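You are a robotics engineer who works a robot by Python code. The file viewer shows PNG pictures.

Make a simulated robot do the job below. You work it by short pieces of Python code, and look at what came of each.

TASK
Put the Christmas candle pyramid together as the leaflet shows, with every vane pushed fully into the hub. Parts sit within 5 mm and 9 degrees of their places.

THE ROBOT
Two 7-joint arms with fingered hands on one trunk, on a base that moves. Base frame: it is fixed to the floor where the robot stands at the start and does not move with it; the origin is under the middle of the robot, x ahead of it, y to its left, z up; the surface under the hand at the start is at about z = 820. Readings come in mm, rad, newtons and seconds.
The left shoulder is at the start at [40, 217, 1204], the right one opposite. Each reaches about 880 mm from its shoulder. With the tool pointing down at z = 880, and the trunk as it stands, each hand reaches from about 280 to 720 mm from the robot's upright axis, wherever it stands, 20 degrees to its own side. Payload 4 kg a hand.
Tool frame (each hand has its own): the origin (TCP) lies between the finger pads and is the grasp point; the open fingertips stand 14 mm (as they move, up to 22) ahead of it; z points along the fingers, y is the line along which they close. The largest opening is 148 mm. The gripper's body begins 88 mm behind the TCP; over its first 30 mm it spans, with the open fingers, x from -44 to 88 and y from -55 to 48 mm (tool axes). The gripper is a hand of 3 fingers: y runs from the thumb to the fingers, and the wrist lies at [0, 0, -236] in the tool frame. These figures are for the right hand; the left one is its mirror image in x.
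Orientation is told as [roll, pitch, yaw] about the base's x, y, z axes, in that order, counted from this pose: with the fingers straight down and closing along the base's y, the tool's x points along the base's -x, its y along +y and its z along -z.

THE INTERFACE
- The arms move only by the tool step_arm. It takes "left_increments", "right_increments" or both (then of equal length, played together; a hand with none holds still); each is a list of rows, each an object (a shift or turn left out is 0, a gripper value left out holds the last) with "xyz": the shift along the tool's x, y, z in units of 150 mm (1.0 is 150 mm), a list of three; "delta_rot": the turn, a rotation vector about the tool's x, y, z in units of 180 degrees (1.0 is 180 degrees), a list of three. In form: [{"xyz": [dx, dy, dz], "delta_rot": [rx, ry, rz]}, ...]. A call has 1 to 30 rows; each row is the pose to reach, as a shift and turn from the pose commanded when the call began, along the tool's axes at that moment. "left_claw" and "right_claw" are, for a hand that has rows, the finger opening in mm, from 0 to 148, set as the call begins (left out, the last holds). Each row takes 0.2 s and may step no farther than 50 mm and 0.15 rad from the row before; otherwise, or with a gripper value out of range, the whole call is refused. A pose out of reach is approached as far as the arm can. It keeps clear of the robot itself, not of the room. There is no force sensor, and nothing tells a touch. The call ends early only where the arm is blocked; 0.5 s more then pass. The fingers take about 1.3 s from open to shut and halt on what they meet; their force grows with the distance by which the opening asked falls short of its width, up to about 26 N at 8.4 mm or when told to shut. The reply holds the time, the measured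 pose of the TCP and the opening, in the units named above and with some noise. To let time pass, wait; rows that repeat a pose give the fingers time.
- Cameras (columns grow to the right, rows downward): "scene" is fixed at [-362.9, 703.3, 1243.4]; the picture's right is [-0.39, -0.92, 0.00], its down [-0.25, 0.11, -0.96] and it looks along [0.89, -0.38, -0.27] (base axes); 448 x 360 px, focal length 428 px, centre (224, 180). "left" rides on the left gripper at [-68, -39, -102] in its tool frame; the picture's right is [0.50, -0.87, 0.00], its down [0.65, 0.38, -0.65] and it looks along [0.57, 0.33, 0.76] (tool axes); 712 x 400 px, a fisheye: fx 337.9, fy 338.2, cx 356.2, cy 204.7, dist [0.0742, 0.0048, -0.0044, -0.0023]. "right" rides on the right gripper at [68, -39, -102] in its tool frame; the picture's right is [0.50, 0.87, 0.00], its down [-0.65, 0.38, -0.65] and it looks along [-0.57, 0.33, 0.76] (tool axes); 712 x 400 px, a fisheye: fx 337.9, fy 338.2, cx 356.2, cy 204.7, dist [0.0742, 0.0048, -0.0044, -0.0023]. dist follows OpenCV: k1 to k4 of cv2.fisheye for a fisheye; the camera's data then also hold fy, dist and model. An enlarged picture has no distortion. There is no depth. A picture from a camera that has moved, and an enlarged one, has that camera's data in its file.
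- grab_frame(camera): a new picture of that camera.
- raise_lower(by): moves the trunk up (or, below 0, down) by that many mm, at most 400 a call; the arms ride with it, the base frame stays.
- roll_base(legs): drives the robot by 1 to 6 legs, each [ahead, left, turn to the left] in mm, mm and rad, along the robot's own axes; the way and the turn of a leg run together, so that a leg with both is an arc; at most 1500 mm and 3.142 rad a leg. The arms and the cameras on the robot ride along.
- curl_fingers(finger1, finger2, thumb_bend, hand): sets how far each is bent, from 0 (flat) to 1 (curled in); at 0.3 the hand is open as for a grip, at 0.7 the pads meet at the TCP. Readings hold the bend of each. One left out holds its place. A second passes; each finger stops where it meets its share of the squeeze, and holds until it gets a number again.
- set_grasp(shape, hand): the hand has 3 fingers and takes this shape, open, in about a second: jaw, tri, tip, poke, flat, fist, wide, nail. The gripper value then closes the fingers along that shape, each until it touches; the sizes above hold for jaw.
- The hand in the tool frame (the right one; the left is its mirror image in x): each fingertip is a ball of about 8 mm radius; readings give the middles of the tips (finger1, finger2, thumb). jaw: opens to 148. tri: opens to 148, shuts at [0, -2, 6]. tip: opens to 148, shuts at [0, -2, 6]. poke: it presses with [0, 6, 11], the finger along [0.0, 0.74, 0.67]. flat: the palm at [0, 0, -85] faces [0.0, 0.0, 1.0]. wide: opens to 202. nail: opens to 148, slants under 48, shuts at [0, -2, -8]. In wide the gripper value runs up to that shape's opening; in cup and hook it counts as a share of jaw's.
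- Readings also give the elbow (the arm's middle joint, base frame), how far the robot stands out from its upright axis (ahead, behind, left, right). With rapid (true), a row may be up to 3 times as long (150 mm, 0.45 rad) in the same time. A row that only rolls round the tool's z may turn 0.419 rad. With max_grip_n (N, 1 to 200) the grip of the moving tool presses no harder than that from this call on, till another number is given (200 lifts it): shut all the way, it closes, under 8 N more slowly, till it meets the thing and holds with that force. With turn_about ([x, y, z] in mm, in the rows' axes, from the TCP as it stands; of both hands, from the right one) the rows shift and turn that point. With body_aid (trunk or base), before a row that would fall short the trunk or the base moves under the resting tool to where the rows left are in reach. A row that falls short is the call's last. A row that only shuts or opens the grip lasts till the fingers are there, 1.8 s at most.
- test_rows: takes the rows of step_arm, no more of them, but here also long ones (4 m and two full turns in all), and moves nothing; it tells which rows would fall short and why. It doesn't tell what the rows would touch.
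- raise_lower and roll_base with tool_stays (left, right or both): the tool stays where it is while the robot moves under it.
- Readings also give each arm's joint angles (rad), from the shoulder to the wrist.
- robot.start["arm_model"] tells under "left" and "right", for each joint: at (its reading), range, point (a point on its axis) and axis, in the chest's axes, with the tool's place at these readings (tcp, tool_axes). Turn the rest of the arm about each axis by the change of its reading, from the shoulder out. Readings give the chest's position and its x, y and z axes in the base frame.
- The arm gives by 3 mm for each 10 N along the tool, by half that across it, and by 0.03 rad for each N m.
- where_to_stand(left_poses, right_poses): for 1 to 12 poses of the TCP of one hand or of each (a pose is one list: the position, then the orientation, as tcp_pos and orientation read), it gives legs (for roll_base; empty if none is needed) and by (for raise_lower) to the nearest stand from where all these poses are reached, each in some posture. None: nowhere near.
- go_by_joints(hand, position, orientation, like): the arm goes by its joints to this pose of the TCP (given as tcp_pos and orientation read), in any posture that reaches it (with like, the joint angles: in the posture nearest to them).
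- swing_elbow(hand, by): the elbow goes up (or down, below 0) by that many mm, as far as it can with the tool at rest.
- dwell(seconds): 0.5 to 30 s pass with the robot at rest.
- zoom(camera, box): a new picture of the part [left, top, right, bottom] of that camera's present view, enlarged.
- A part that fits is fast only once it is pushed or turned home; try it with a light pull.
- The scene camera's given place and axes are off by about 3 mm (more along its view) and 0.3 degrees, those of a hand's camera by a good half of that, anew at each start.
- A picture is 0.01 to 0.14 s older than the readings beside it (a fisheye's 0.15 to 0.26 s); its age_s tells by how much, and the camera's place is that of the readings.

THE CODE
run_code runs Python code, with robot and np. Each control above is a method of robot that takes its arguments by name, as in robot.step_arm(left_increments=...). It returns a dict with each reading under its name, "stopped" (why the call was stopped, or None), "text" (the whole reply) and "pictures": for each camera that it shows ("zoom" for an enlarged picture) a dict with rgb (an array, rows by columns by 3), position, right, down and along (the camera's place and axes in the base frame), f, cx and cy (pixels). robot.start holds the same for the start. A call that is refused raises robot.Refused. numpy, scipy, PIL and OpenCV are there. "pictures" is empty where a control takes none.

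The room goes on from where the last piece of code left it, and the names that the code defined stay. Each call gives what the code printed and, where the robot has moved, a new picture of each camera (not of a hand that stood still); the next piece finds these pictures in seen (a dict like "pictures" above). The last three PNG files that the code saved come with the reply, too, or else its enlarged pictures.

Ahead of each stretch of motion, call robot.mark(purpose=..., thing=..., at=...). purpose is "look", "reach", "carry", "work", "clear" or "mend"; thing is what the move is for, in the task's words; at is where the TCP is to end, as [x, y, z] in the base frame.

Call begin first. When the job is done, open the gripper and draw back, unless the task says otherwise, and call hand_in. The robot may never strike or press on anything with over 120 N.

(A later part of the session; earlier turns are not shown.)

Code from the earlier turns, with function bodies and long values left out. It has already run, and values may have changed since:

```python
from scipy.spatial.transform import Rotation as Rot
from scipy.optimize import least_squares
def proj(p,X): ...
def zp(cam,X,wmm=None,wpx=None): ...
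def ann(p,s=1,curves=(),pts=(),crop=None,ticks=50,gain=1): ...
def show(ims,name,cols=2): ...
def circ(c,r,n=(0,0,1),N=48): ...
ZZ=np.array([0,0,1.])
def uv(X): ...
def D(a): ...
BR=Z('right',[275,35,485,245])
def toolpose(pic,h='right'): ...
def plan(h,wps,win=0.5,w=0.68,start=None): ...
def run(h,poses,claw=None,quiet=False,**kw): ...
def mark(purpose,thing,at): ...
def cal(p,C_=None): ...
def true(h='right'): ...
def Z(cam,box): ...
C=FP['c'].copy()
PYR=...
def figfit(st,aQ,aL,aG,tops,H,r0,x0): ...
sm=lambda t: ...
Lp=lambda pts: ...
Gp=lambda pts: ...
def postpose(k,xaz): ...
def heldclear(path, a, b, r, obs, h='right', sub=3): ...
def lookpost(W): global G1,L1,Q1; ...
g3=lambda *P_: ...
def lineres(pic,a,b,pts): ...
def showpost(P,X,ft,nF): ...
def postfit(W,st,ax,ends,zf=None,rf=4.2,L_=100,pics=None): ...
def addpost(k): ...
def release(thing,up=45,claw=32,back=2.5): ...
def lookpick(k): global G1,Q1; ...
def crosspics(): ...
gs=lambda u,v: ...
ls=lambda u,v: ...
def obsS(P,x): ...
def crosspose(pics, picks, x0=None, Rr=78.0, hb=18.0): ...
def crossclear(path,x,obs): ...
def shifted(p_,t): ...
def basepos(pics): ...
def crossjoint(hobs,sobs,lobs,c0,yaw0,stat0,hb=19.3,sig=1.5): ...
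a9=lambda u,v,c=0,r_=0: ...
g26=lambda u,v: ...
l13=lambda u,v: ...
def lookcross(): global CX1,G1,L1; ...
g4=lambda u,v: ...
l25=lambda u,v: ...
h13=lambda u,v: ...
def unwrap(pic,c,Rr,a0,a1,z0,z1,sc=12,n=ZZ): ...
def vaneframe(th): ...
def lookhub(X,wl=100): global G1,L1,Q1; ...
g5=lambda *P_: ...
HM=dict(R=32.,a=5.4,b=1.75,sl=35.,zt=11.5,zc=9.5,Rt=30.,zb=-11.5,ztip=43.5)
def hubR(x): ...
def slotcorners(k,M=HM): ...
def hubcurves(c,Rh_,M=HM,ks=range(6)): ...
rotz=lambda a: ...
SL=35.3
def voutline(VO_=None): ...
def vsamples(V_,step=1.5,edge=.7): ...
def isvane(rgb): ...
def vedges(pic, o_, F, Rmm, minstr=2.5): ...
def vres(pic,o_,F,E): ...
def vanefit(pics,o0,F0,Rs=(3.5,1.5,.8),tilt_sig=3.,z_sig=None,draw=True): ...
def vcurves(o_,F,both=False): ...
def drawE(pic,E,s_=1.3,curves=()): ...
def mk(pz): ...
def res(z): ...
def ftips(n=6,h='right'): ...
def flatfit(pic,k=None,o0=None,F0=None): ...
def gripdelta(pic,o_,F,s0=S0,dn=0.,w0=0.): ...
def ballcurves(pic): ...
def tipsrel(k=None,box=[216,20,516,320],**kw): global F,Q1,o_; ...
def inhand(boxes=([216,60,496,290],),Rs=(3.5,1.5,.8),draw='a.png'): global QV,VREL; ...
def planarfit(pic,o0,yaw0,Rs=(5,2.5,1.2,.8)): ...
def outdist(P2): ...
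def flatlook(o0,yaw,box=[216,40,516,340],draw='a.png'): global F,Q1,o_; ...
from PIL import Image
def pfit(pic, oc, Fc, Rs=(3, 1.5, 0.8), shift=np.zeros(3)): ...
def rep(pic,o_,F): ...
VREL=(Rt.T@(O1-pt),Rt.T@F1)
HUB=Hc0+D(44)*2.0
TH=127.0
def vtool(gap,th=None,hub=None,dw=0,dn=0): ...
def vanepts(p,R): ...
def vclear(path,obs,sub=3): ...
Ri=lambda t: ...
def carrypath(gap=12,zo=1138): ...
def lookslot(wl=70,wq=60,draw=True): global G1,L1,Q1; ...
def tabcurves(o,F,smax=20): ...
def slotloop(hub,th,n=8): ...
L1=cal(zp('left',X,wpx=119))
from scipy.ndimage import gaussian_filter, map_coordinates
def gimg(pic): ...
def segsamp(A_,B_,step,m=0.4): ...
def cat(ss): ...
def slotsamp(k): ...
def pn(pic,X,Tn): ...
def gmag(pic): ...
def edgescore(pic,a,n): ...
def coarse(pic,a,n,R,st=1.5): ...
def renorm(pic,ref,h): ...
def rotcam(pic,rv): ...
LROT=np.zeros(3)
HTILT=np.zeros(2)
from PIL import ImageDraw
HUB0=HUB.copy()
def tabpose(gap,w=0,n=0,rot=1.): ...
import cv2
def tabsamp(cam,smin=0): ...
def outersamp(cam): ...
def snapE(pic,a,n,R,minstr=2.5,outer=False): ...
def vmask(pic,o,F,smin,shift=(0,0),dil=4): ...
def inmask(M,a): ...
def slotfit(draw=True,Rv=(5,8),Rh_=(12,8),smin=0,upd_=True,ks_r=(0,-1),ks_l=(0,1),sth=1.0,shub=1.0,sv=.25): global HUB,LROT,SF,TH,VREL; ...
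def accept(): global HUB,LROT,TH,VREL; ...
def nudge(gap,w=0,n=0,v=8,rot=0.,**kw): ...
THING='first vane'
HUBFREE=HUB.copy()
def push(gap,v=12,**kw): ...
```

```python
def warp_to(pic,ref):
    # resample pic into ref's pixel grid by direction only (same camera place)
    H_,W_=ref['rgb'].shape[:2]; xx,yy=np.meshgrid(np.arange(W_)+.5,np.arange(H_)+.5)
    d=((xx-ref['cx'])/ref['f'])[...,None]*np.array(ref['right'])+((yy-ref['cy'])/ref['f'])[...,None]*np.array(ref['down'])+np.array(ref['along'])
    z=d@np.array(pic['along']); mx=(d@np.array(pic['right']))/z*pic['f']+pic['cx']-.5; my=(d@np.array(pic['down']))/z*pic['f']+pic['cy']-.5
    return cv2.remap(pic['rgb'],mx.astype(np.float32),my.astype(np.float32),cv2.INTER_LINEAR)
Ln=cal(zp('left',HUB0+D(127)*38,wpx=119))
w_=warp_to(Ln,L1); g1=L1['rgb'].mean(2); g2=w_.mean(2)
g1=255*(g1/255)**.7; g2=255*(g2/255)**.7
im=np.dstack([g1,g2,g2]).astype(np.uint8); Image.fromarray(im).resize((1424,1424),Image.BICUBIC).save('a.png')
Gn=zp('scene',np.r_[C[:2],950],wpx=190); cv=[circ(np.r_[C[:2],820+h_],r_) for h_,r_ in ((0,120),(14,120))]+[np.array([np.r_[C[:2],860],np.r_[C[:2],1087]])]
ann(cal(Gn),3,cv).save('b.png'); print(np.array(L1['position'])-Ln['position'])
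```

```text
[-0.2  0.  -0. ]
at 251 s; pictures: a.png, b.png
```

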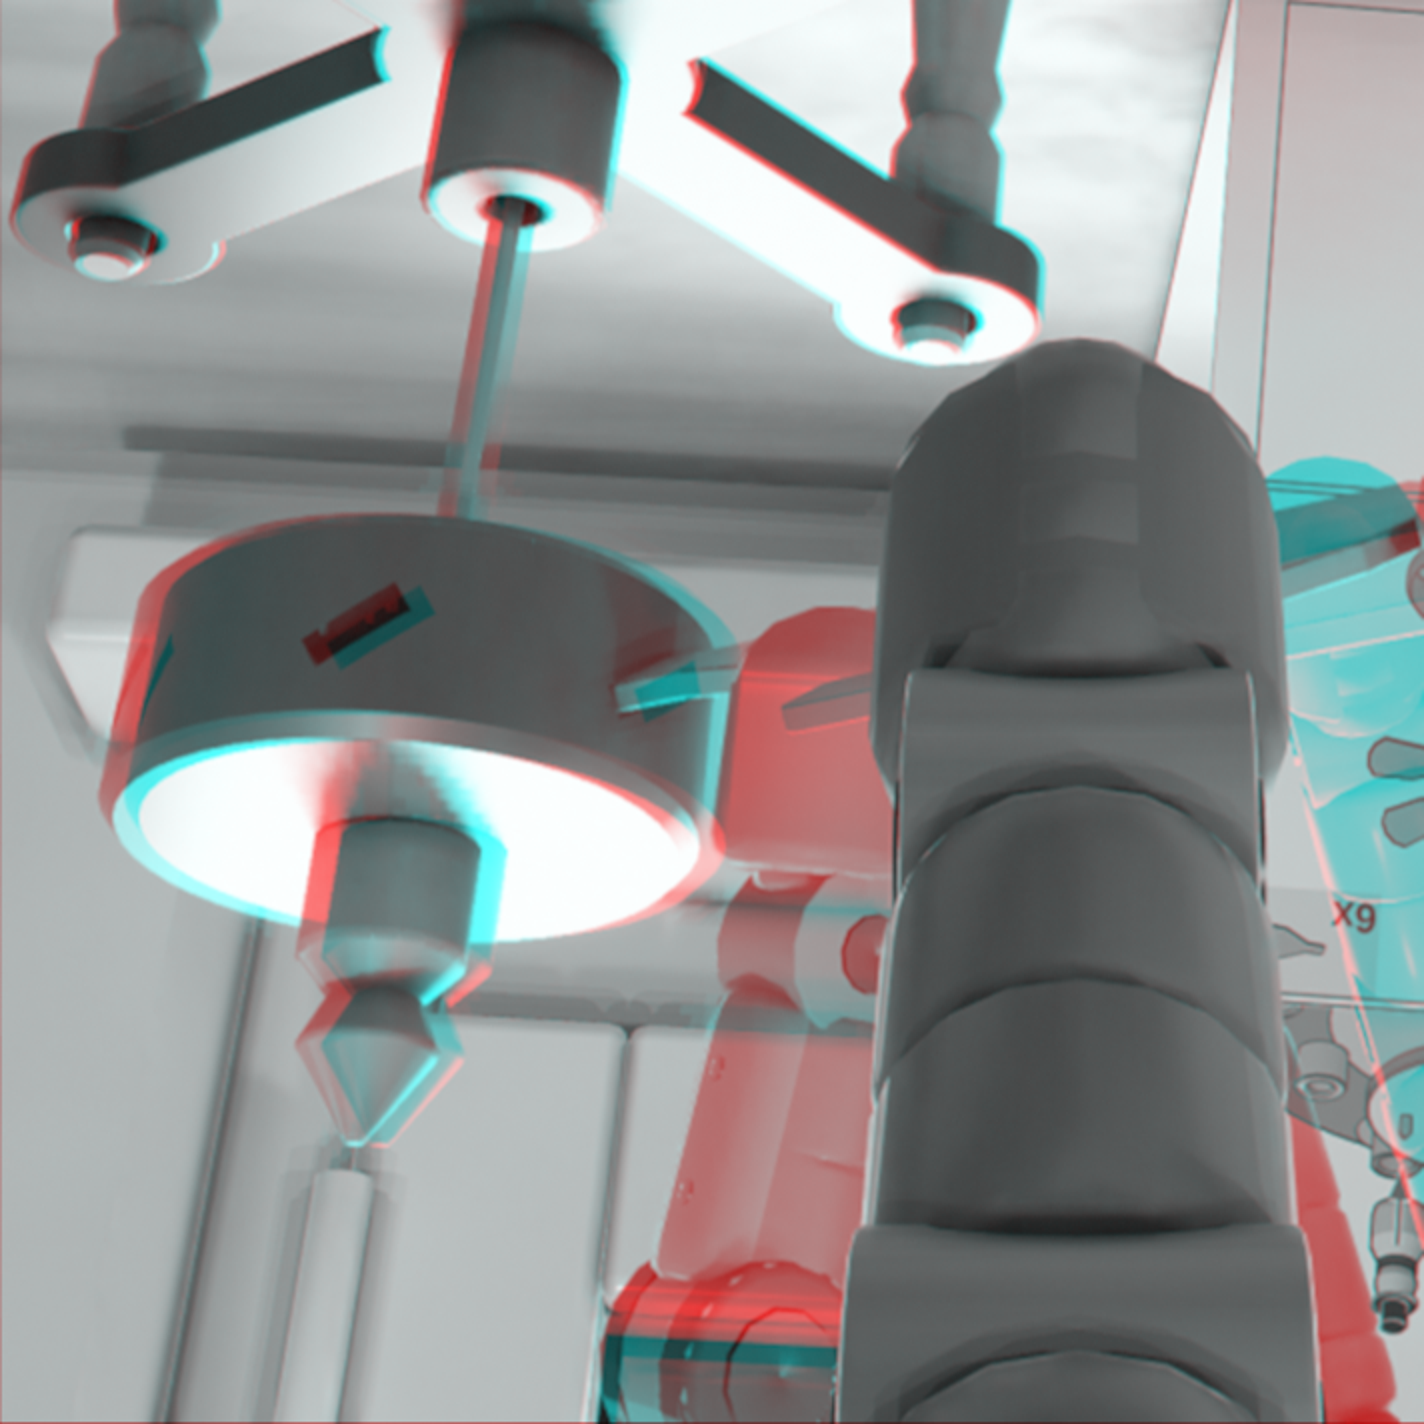

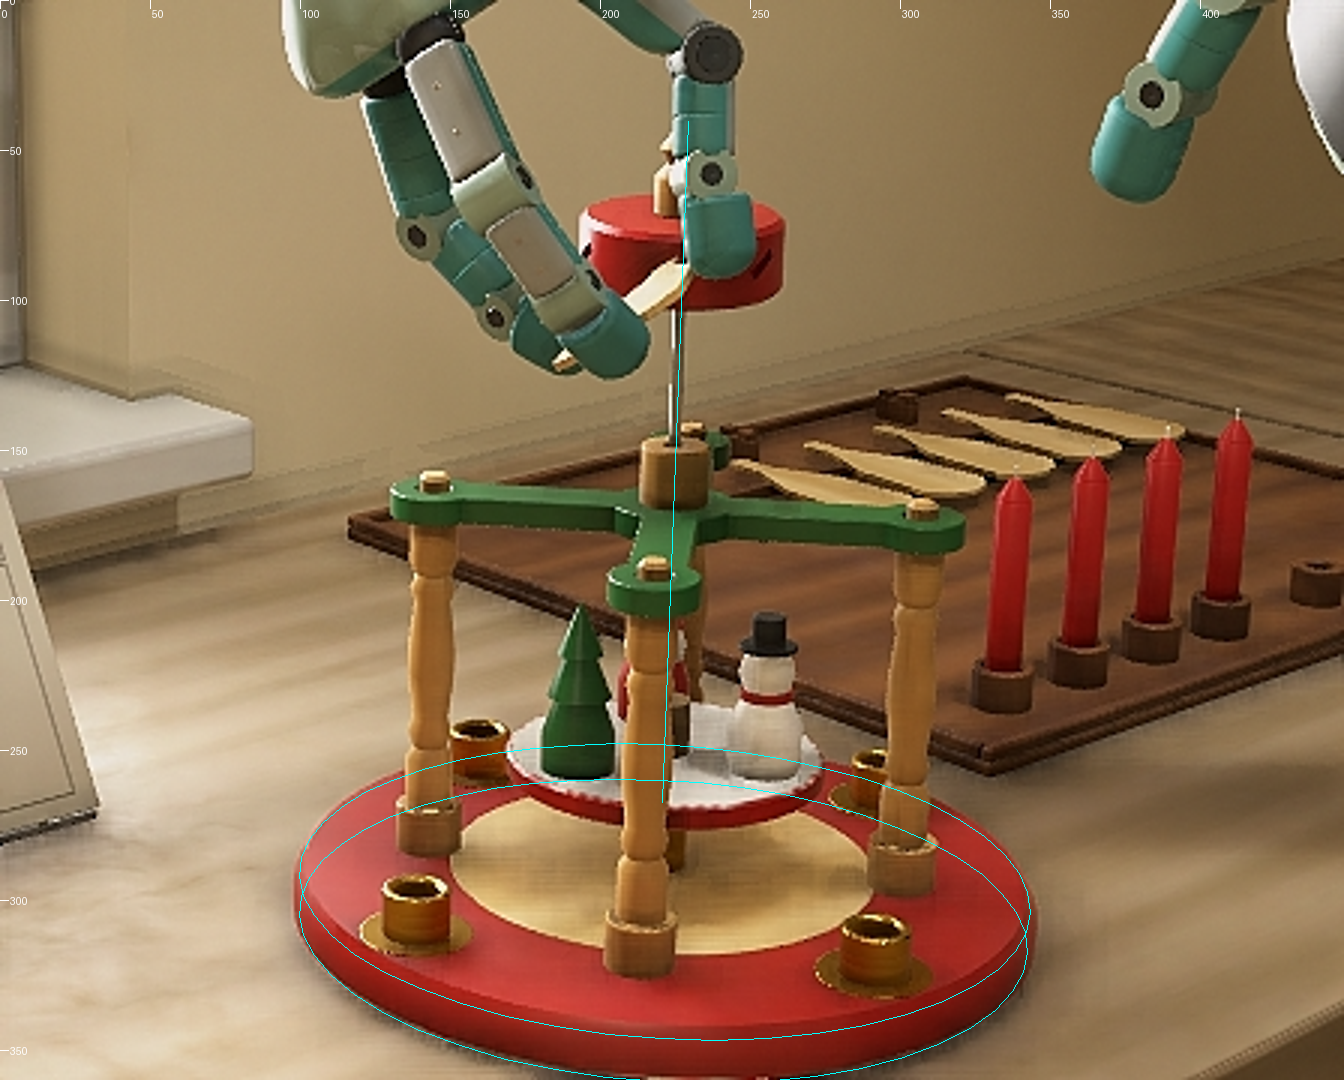

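```python
def arc(r,z,a0,a1,st=3):
    a=np.radians(np.arange(a0,a1+.1,st)); return np.c_[r*np.cos(a),r*np.sin(a),np.full(len(a),z)],np.c_[-np.sin(a),np.cos(a),0*a]
def slotfit(draw=True,Rv=(5,8),Rh_=(12,8),smin=0,upd_=True,ks_r=(0,-1),ks_l=(0,1),sth=1.0,shub=1.0,sv=.25,rims=False,guess=None):
    global SF
    true('left'); true('right'); H0=HUB.copy() if guess is None else HUB+guess; TH0=TH; X=H0+D(TH)*36
    Qw=Z('right',[216,40,516,340]); pt,Rt=toolpose(Qw); ov,Fv=pt+Rt@VREL[0],Rt@VREL[1]
    Qz=cal(renorm(zp('right',X,wpx=119),Qw,'right')); Qw=cal(Qw); Lz=cal(zp('left',X+D(TH)*(20 if not rims else 0),wpx=125))
    s_=np.radians(SL); RS=np.array([[1,0,0],[0,np.cos(s_),-np.sin(s_)],[0,np.sin(s_),np.cos(s_)]])
    def st(x):
        Rh=Rot.from_rotvec([*(HTILT+np.radians(x[4:6])),0]).as_matrix()@np.c_[D(TH0+x[3]),D(TH0+x[3]+90),ZZ]
        Fx=Fv@Rot.from_rotvec(np.radians(x[9:12])).as_matrix(); ox=ov+Fv@x[6:9]+(Fv-Fx)@[65,0,0]
        return H0+x[:3],Rh,ox,Fx,rotcam(Lz,LROT+np.radians(x[12:15]))
    items=[('v','Qz',*tabsamp('right',smin)),('v','L',*tabsamp('left',smin)),('v','Qw',*outersamp('right')),('v','L',*outersamp('left'))]
    if rims:
        items+=[('h','Qz',*cat([arc(HM['Rt'],HM['zt'],-45,10),arc(32,HM['zc'],-45,15),arc(32,HM['zb']+2,-50,-12)]+[slotsamp(k) for k in ks_r if k])),('h','L',*cat([arc(HM['Rt'],HM['zt'],-100,190,4),arc(32,HM['zc'],-10,110,4)]+[slotsamp(k) for k in ks_l if k]))]
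    else: items+=[('h','Qz',*slotsamp(k)) for k in ks_r]+[('h','L',*slotsamp(k)) for k in ks_l]
    gmag(Lz)
    def world(it,S_):
        c,Rh,ox,Fx,Lx=S_; pic={'Qz':Qz,'Qw':Qw,'L':Lx}[it[1]]
        return (pic,c+it[2]@Rh.T,it[3]@Rh.T) if it[0]=='h' else (pic,ox+it[2]@Fx.T,it[3]@Fx.T)
    x=np.zeros(15)
    for stage,Rp in enumerate((2.5,3,2.5) if not rims else (3,4,3,2.5)):
        S_=st(x); Es=[]; sh={'L':np.zeros(2),'Qz':np.zeros(2)}
        for j,it in enumerate(items):
            pic,Xw,Tw=world(it,S_); a,n=pn(pic,Xw,Tw); vis=np.ones(len(a),bool); outer=False
            if it[0]=='v':
                cen=proj(pic,S_[2]+np.outer(np.clip(it[2][:,0],3,100),S_[3][:,0])); n=n*np.sign(((a-cen)*n).sum(1))[:,None]; outer=it[1]!='Qw'
                if stage==0 and not (rims and it[1]=='L'):
                    if j<2: sh[it[1]]=coarse(pic,a,n,Rv[j],1); a=a+sh[it[1]]
                    elif it[1]=='L': a=a+sh['L']+coarse(pic,a+sh['L'],n,3,1)
                    else: a=a+coarse(pic,a,n,3,1)
            else:
                M=vmask(pic,S_[2],S_[3],max(smin-1,0),sh[it[1]])
                if stage==0:
                    R_=Rh_[it[1]=='L']; best=(-1,None); a0=a+(sh['L'] if it[1]=='L' else 0)
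                    for dx in np.arange(-R_,R_+.1,1.5):
                        for dy in np.arange(-R_,R_+.1,1.5):
                            b=a0+[dx,dy]; k=~inmask(M,b); s=edgescore(pic,b[k],n[k]) if k.any() else 0
                            if s>best[0]: best=(s,b)
                    a=best[1]
                vis=~inmask(M,a)
            e,ok=snapE(pic,a,n,Rp,outer=outer,minstr=2.0 if not rims else 1.2); ok&=vis; Es.append((e[ok],n[ok],ok))
        def res(x,parts=False):
            S_=st(x); r=[]
            for it,(e,n,ok) in zip(items,Es):
                pic,Xw,_=world(it,S_); r.append(((proj(pic,Xw[ok])-e)*n).sum(1)/(.6 if it[1]!='Qz' else 1.2) if ok.any() else np.zeros(0))
            if parts: return r
            r=np.concatenate(r); r=np.sign(r)*np.sqrt(np.log1p(r*r)) if stage else np.sign(r)*np.sqrt(2*(np.sqrt(1+r*r)-1))
            ex=[]
            if rims: dd=(S_[1]@RS).T@(S_[2]+S_[3][:,0]*smin-S_[0]); ex=[dd[1]/.4,dd[2]/.2]
            return np.concatenate([r*.5,ex,x[:3]/shub,x[3:4]/sth,x[4:6]/(.3 if not rims else .8),x[6:9]/sv,x[9:12]/(np.array([2.,1.2,1.])*sv),x[12:15]/.2])
        x=least_squares(res,x).x
    c,Rh,ox,Fx,Lx=st(x); Fs=Rh@RS
    d=Fs.T@(ox-c)-[32,0,0]; rv=np.degrees(Rot.from_matrix(Fs.T@Fx).as_rotvec())
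    print('n/med',[(len(r),float(np.median(np.abs(r)).round(2)) if len(r) else 0) for r in res(x,True)]); print('x',x.round(2))
    print(f'TAB gap {d[0]:.2f} w {d[1]:.2f} n {d[2]:.2f} rot(roll,pitch,yaw) {rv.round(2)} hub uv {uv(c).round(2)} z {c[2]:.2f} th {TH0+x[3]:.2f}')
    SF=dict(c=c,Rh=Rh,o=ox,F=Fx,Fs=Fs,d=d,rv=rv,pt=pt,Rt=Rt,L=Lx,Qz=Qz,Qw=Qw,lrot=LROT+np.radians(x[12:15]),th=TH0+x[3])
    if upd_: accept()
    if draw:
        cv=tabcurves(ox,Fx)+[slotloop(np.zeros(3),60*k)@np.array([D(0),D(90),ZZ]).T@Rh.T+c for k in (0,1,-1)]
        if rims: cv+=hubcurves(c,Rh,ks=())[:2]
        W_=Image.new('RGB',(1772,1104)); k_=1.7 if rims else 1
        for raw in (0,1):
          for j,(key,pic,s,hw) in enumerate((('Qz',Qz,2.6,170),('L',Lx,5.2,85))):
            if not raw: s/=k_; hw=int(hw*k_)
            u,v=proj(pic,c+Rh[:,0]*(36 if raw or not rims or j==0 else 15))[0].astype(int); cr=(u-hw,int(v-hw*.62),u+hw,int(v+hw*.62)); im=ann(pic,s,[] if raw else cv,crop=cr,ticks=0); dr=ImageDraw.Draw(im)
            if not raw:
              for it,(e,n,ok) in zip(items,Es):
                if it[1]==key:
                    for q_ in (e-cr[:2])*s: dr.ellipse([q_[0]-1.5,q_[1]-1.5,q_[0]+1.5,q_[1]+1.5],fill=(0,255,0))
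            W_.paste(im,(j*886,raw*552))
        W_.save('a.png')
    return d,rv
slotfit(smin=13,upd_=False,rims=True,shub=2,sth=2,guess=-D(TH)*3.2,Rh_=(14,8)); print((SF['Fs'].T@(SF['c']-HUBFREE)).round(2))
```

```text
n/med [(37, 0.14), (28, 0.32), (51, 0.88), (5, 2.06), (73, 0.2), (124, 0.26)]
x [-0.87 -0.36  0.27  0.19 -0.35 -0.76  0.14 -0.13 -0.09 -0.24 -0.73 -0.36  0.03 -0.07 -0.07]
TAB gap -11.65 w -0.12 n -0.41 rot(roll,pitch,yaw) [-0.23 -0.93  0.34] hub uv [185.1   94.95] z 1045.99 th 126.37
[-2.76  0.82 -0.3 ]
at 251 s; pictures: a.png
```

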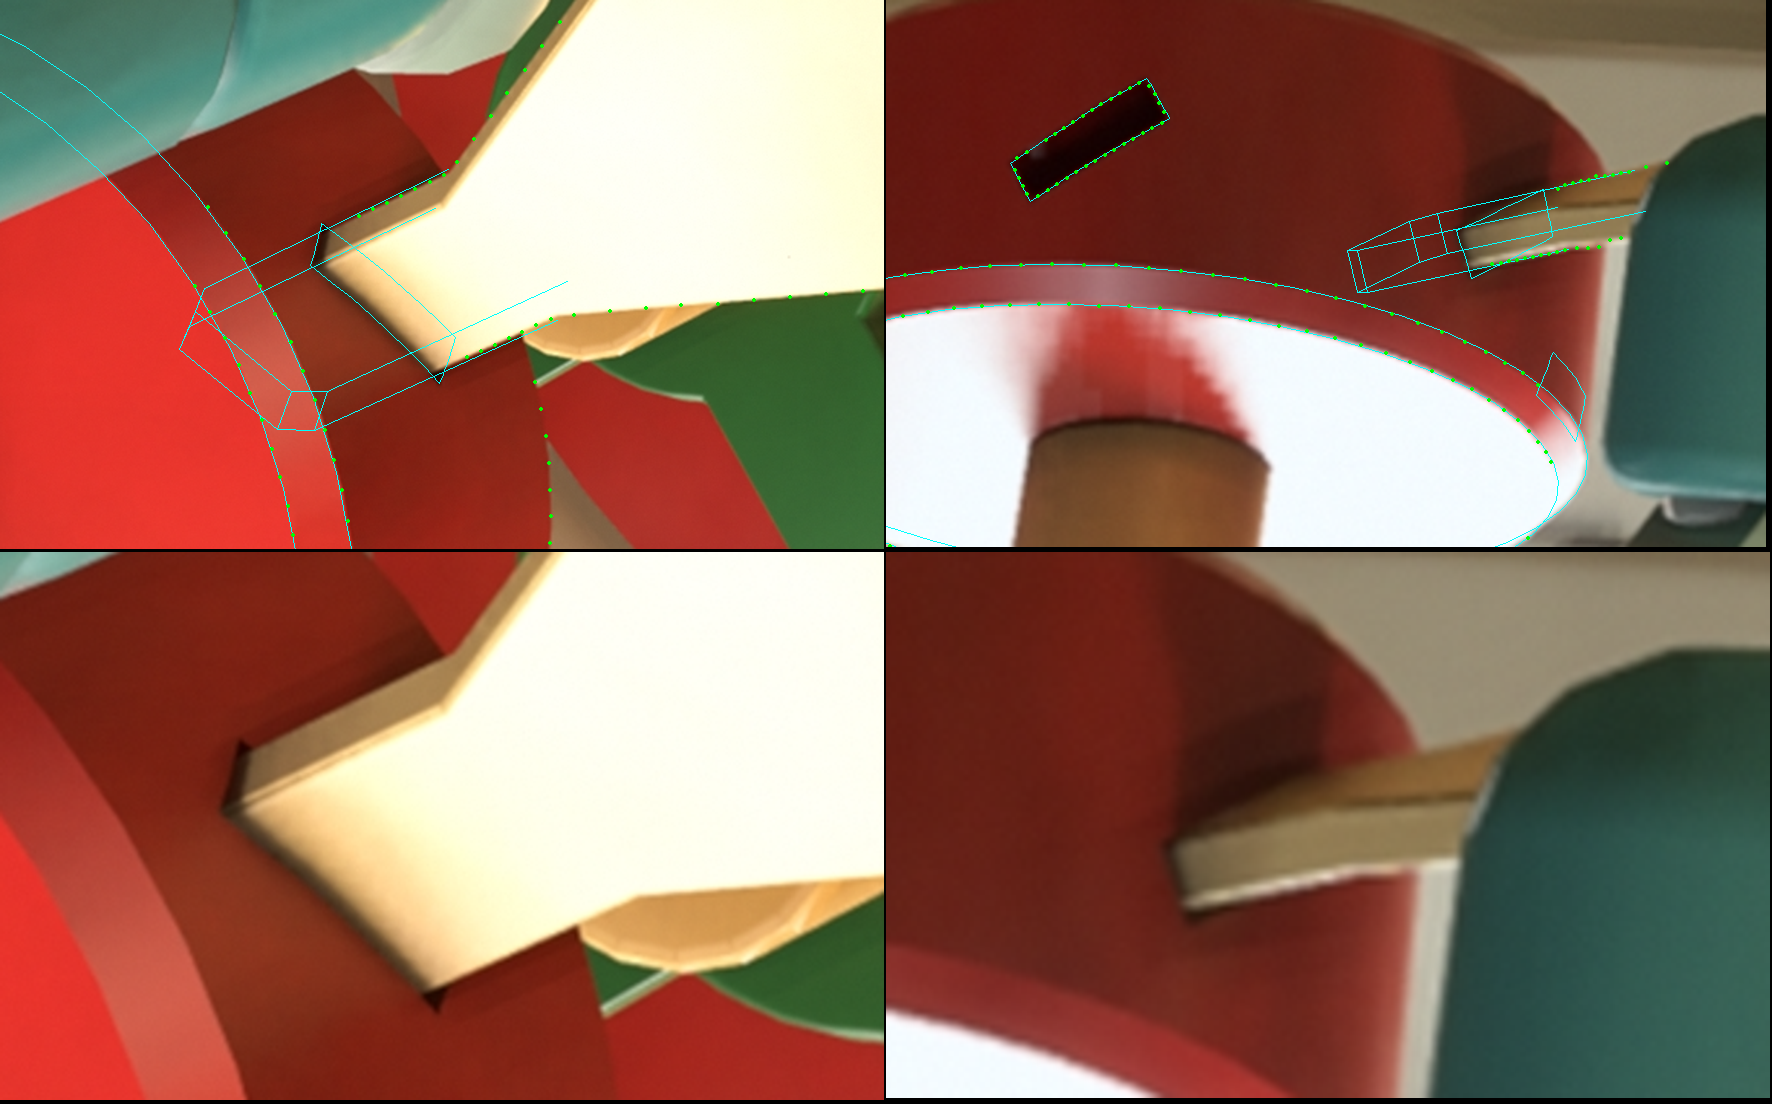

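```python
accept(); LREF=Ln
def lcomp(ref,fn='b.png'):
    Ln=cal(zp('left',HUB0+D(127)*38,wpx=119)); w_=warp_to(Ln,ref); g1=255*(ref['rgb'].mean(2)/255)**.7; g2=255*(w_.mean(2)/255)**.7
    Image.fromarray(np.dstack([g1,g2,g2]).astype(np.uint8)[:600,:560]).resize((1120,1200),Image.BICUBIC).save(fn); return Ln
def push(dist,dw=0,dn=0,v=10,**kw):
    d0=SF['d'].copy(); pn_,Rn_=tabpose(d0[0]-dist,d0[1]+dw,d0[2]+dn,0.); mark('work',THING+' into the hub',pn_)
    run('right',plan('right',[(pn_,Rn_,v)],win=0.2))
    d,rv=slotfit(smin=min(-d0[0]+dist+1.,20),rims=True,shub=2,sth=2,upd_=False,**kw); print('got',(d-d0).round(2),'hub shift',(SF['Fs'].T@(SF['c']-HUBFREE)).round(2))
push(3,0,.3,v=7,guess=-D(TH)*1.2,Rh_=(22,10)); lcomp(LREF);
```

```text
t=252.4 right uv=[135.1  163.55] z=1054.4 err=[-2.07 -2.38  1.8 ] rot=[0.12 0.17 0.17] w=46.9 bend=[0.5, 0.55, 0.62] q=[1.684, 0.072, -1.639, 0.74, -2.14, 2.709, 2.424] elbow=[180. -30.],1237.0 chest=1195.4 stopped=None
n/med [(32, 0.32), (22, 0.47), (48, 0.56), (5, 1.04), (66, 0.21), (130, 0.31)]
x [ 1.22 -2.63 -1.26 -0.24 -0.08 -0.31  0.06 -0.02  0.01 -0.24 -0.32 -0.16 -0.1   0.13 -0.26]
TAB gap -11.73 w -0.02 n -0.33 rot(roll,pitch,yaw) [-0.47 -0.68  0.06] hub uv [186.34  91.14] z 1044.73 th 126.13
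got [-0.08  0.1   0.08] hub shift [-6.56  1.11 -2.04]
at 252 s; pictures: scene, a.png, b.png
```

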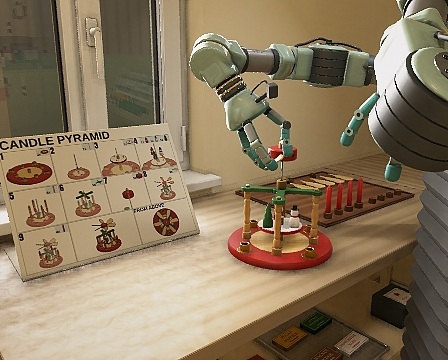

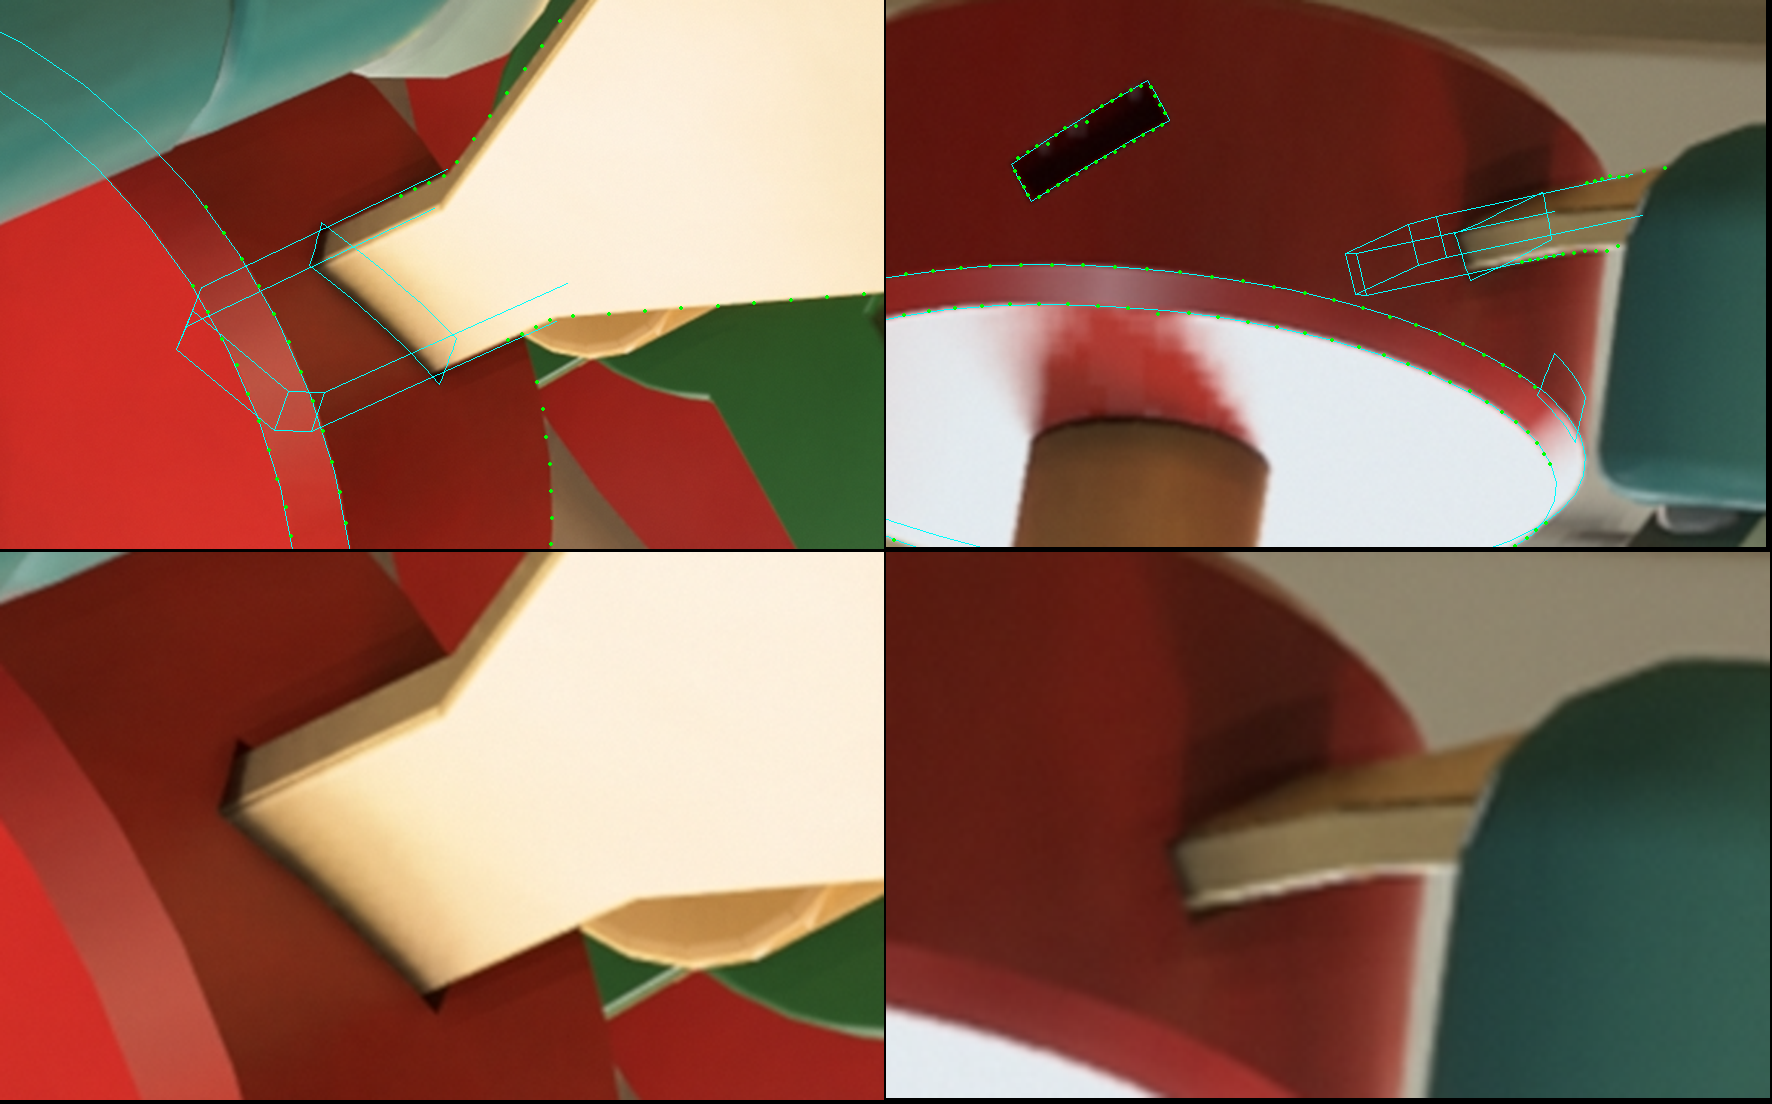

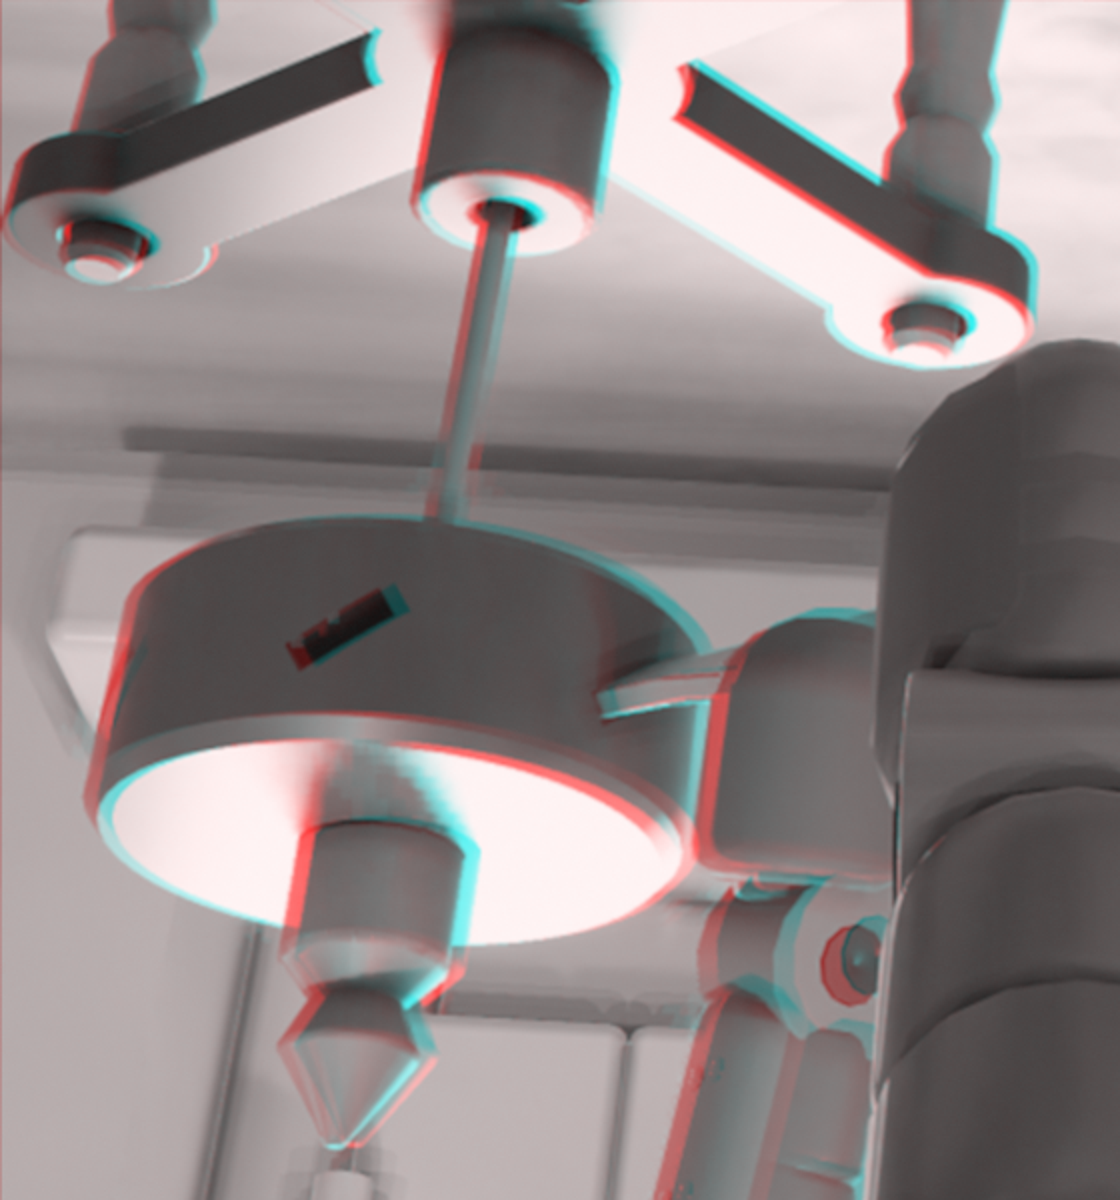

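```python
P1_=Z('scene',[120,165,195,225]); P2_=Z('scene',[120,200,195,260]); P3_=Z('scene',[70,205,145,265])
show([ann(P1_,2.6,ticks=0),ann(P2_,2.6,ticks=0)],'b.png')
Ls=zp('left',SF['c']+D(TH+60)*32,wpx=30); Gs=zp('scene',SF['c']+D(TH+60)*32,wpx=25)
show([ann(Ls,1.2,gain=2.6,ticks=0),ann(Gs,2.3,gain=2.2,ticks=0)],'a.png'); ann(P3_,3,ticks=0).save('c.png')
```

```text
at 252 s; pictures: c.png
```

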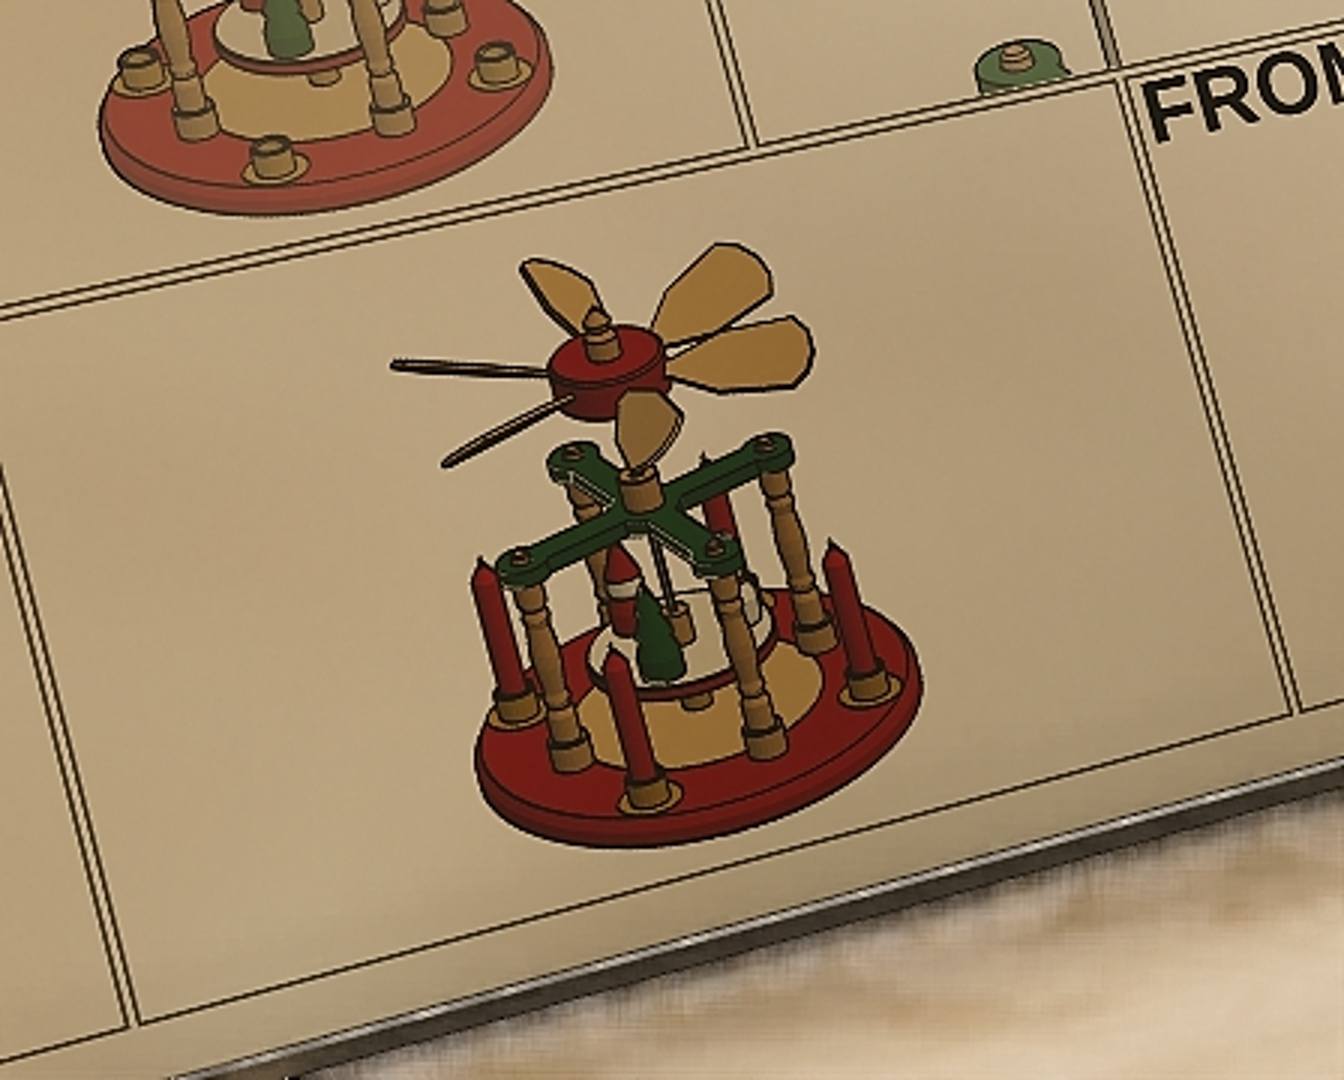

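View /workdir/runs/start0/b.png

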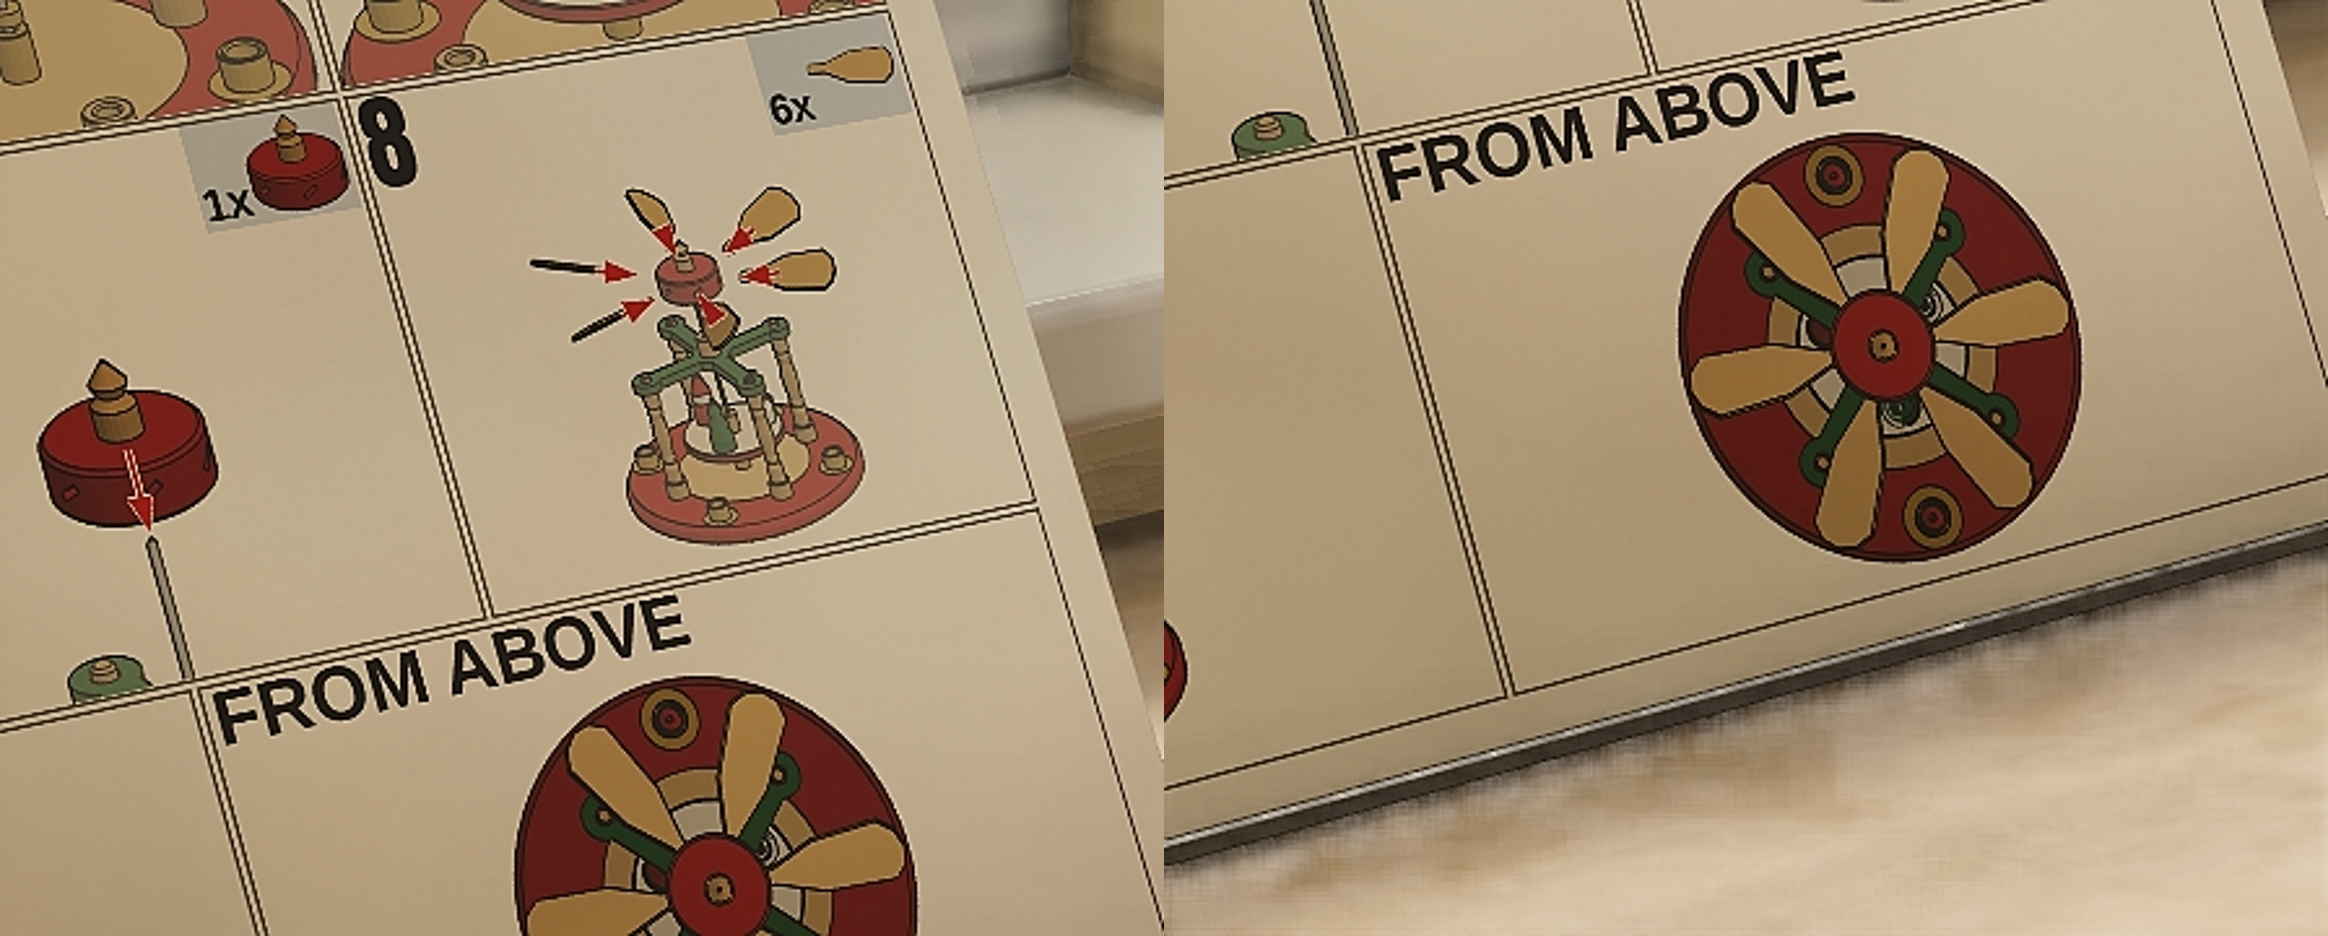

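View /workdir/runs/start0/a.png

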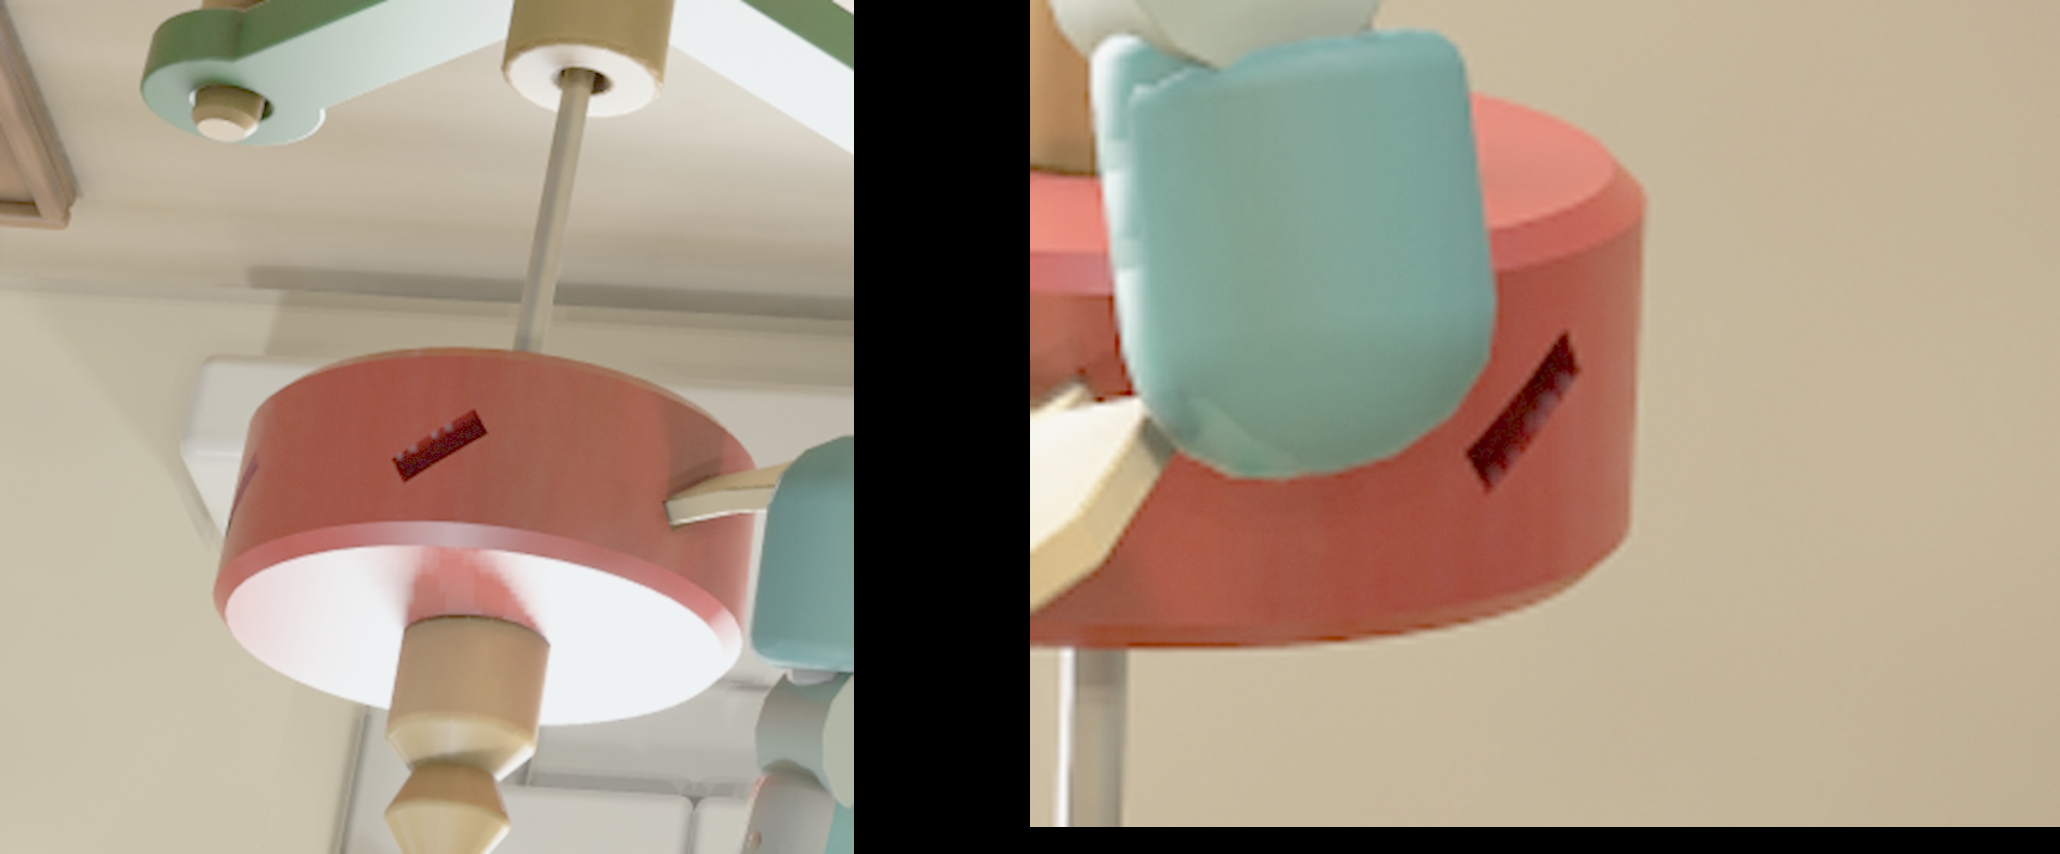

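```python
Pt=Z('scene',[130,197,205,257]); A_=np.mean([Z('scene',[130,197,205,257])['rgb'].astype(float) for i in range(4)],0); Pt['rgb']=A_.astype(np.uint8)
# outline of the base disc: dark outer contour
g=gaussian_filter(A_.mean(2),0.6); red=(A_[:,:,0]>1.8*A_[:,:,1])&(A_[:,:,0]>50); ys,xs=np.nonzero(red); cx,cy=(xs.min()+xs.max())/2+.5,(ys.min()+ys.max())/2+.5; print(cx,cy)
pts=[]
for a in np.radians(np.arange(0,360,3)):
    t=np.arange(100,60,-.1); pr=map_coordinates(g,[cy+t*np.sin(a)-.5,cx+t*np.cos(a)-.5],order=1); i=np.argmax(pr<(pr[:30].max()*.5+pr.min()*.5))
    if i>0: pts.append([cx+t[i]*np.cos(a),cy+t[i]*np.sin(a)])
pts=np.array(pts,np.float32)
for it in range(3):
    (ex,ey),(ea,eb),ang=cv2.fitEllipse(pts); Rr=np.array([[np.cos(np.radians(ang)),-np.sin(np.radians(ang))],[np.sin(np.radians(ang)),np.cos(np.radians(ang))]]); M=Rr@np.diag([ea/2,eb/2])@Rr.T
    rr=np.linalg.norm((pts-[ex,ey])@np.linalg.inv(M).T,axis=1); pts=pts[np.abs(rr-1)<[.04,.015,.01][it]]
print(len(pts),ea,eb)
N=1500; gx,gy=np.meshgrid((np.arange(N)-N/2+.5)/700,(np.arange(N)-N/2+.5)/700); mp=np.dstack([gx,gy])@M.T+[ex-.5,ey-.5]
Rr_=cv2.remap(A_.astype(np.float32),mp[...,0].astype(np.float32),mp[...,1].astype(np.float32),cv2.INTER_CUBIC); im=Image.fromarray((255*np.clip(Rr_/200,0,1)**.8).astype(np.uint8)); d=ImageDraw.Draw(im)
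for t in range(0,N,100): d.line([(t,0),(t,12)],fill=0); d.text((t+2,12),str(t),fill=0); d.line([(0,t),(12,t)],fill=0); d.text((14,t),str(t),fill=0)
im.save('a.png'); print(BR if 'BR' in globals() else None, PYR['b0'])
```

```text
146.5 116.5
14 168.93075561523438 200.55203247070312
{'position': array([ 473.6,    5.3, 1181.2]), 'right': array([-1.,  0.,  0.]), 'down': array([0.  , 0.76, 0.65]), 'along': array([ 0.  ,  0.65, -0.76]), 'f': 1036.9, 'cx': 270.9, 'cy': 581.7, 'age_s': 0.17, 'rgb': array([[[159, 123,  85],
        [158, 124,  86],
        [159, 125,  87],
        ...,
        [191, 155, 109],
        [192, 155, 109],
        [191, 155, 108]],

       [[157, 123,  84],
        [158, 124,  85],
        [159, 124,  86],
        ...,
        [192, 155, 110],
        [192, 155, 109],
        [192, 155, 109]],

       [[157, 123,  83],
        [157, 123,  84],
        [160, 125,  87],
        ...,
        [194, 155, 110],
        [192, 154, 109],
        [193, 155, 109]],

       ...,

       [[219, 193, 158],
        [219, 193, 157],
        [219, 192, 156],
        ...,
        [248, 207, 148],
        [250, 209, 149],
        [250, 209, 149]],

       [[219, 192, 158],
        [220, 193, 158],
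        [219, 192, 157],
        ...,
        [248, 207, 147],
        [251, 210, 150],
        [249, 209, 149]],

       [[220, 192, 158],
        [220, 193, 158],
        [218, 191, 157],
        ...,
        [247, 206, 146],
        [250, 209, 149],
        [250, 210, 150]]], shape=(712, 712, 3), dtype=uint8)} ('cyl', array([544.39, 231.65]), 11, 838, 853.5)
at 252 s; pictures: a.png
```

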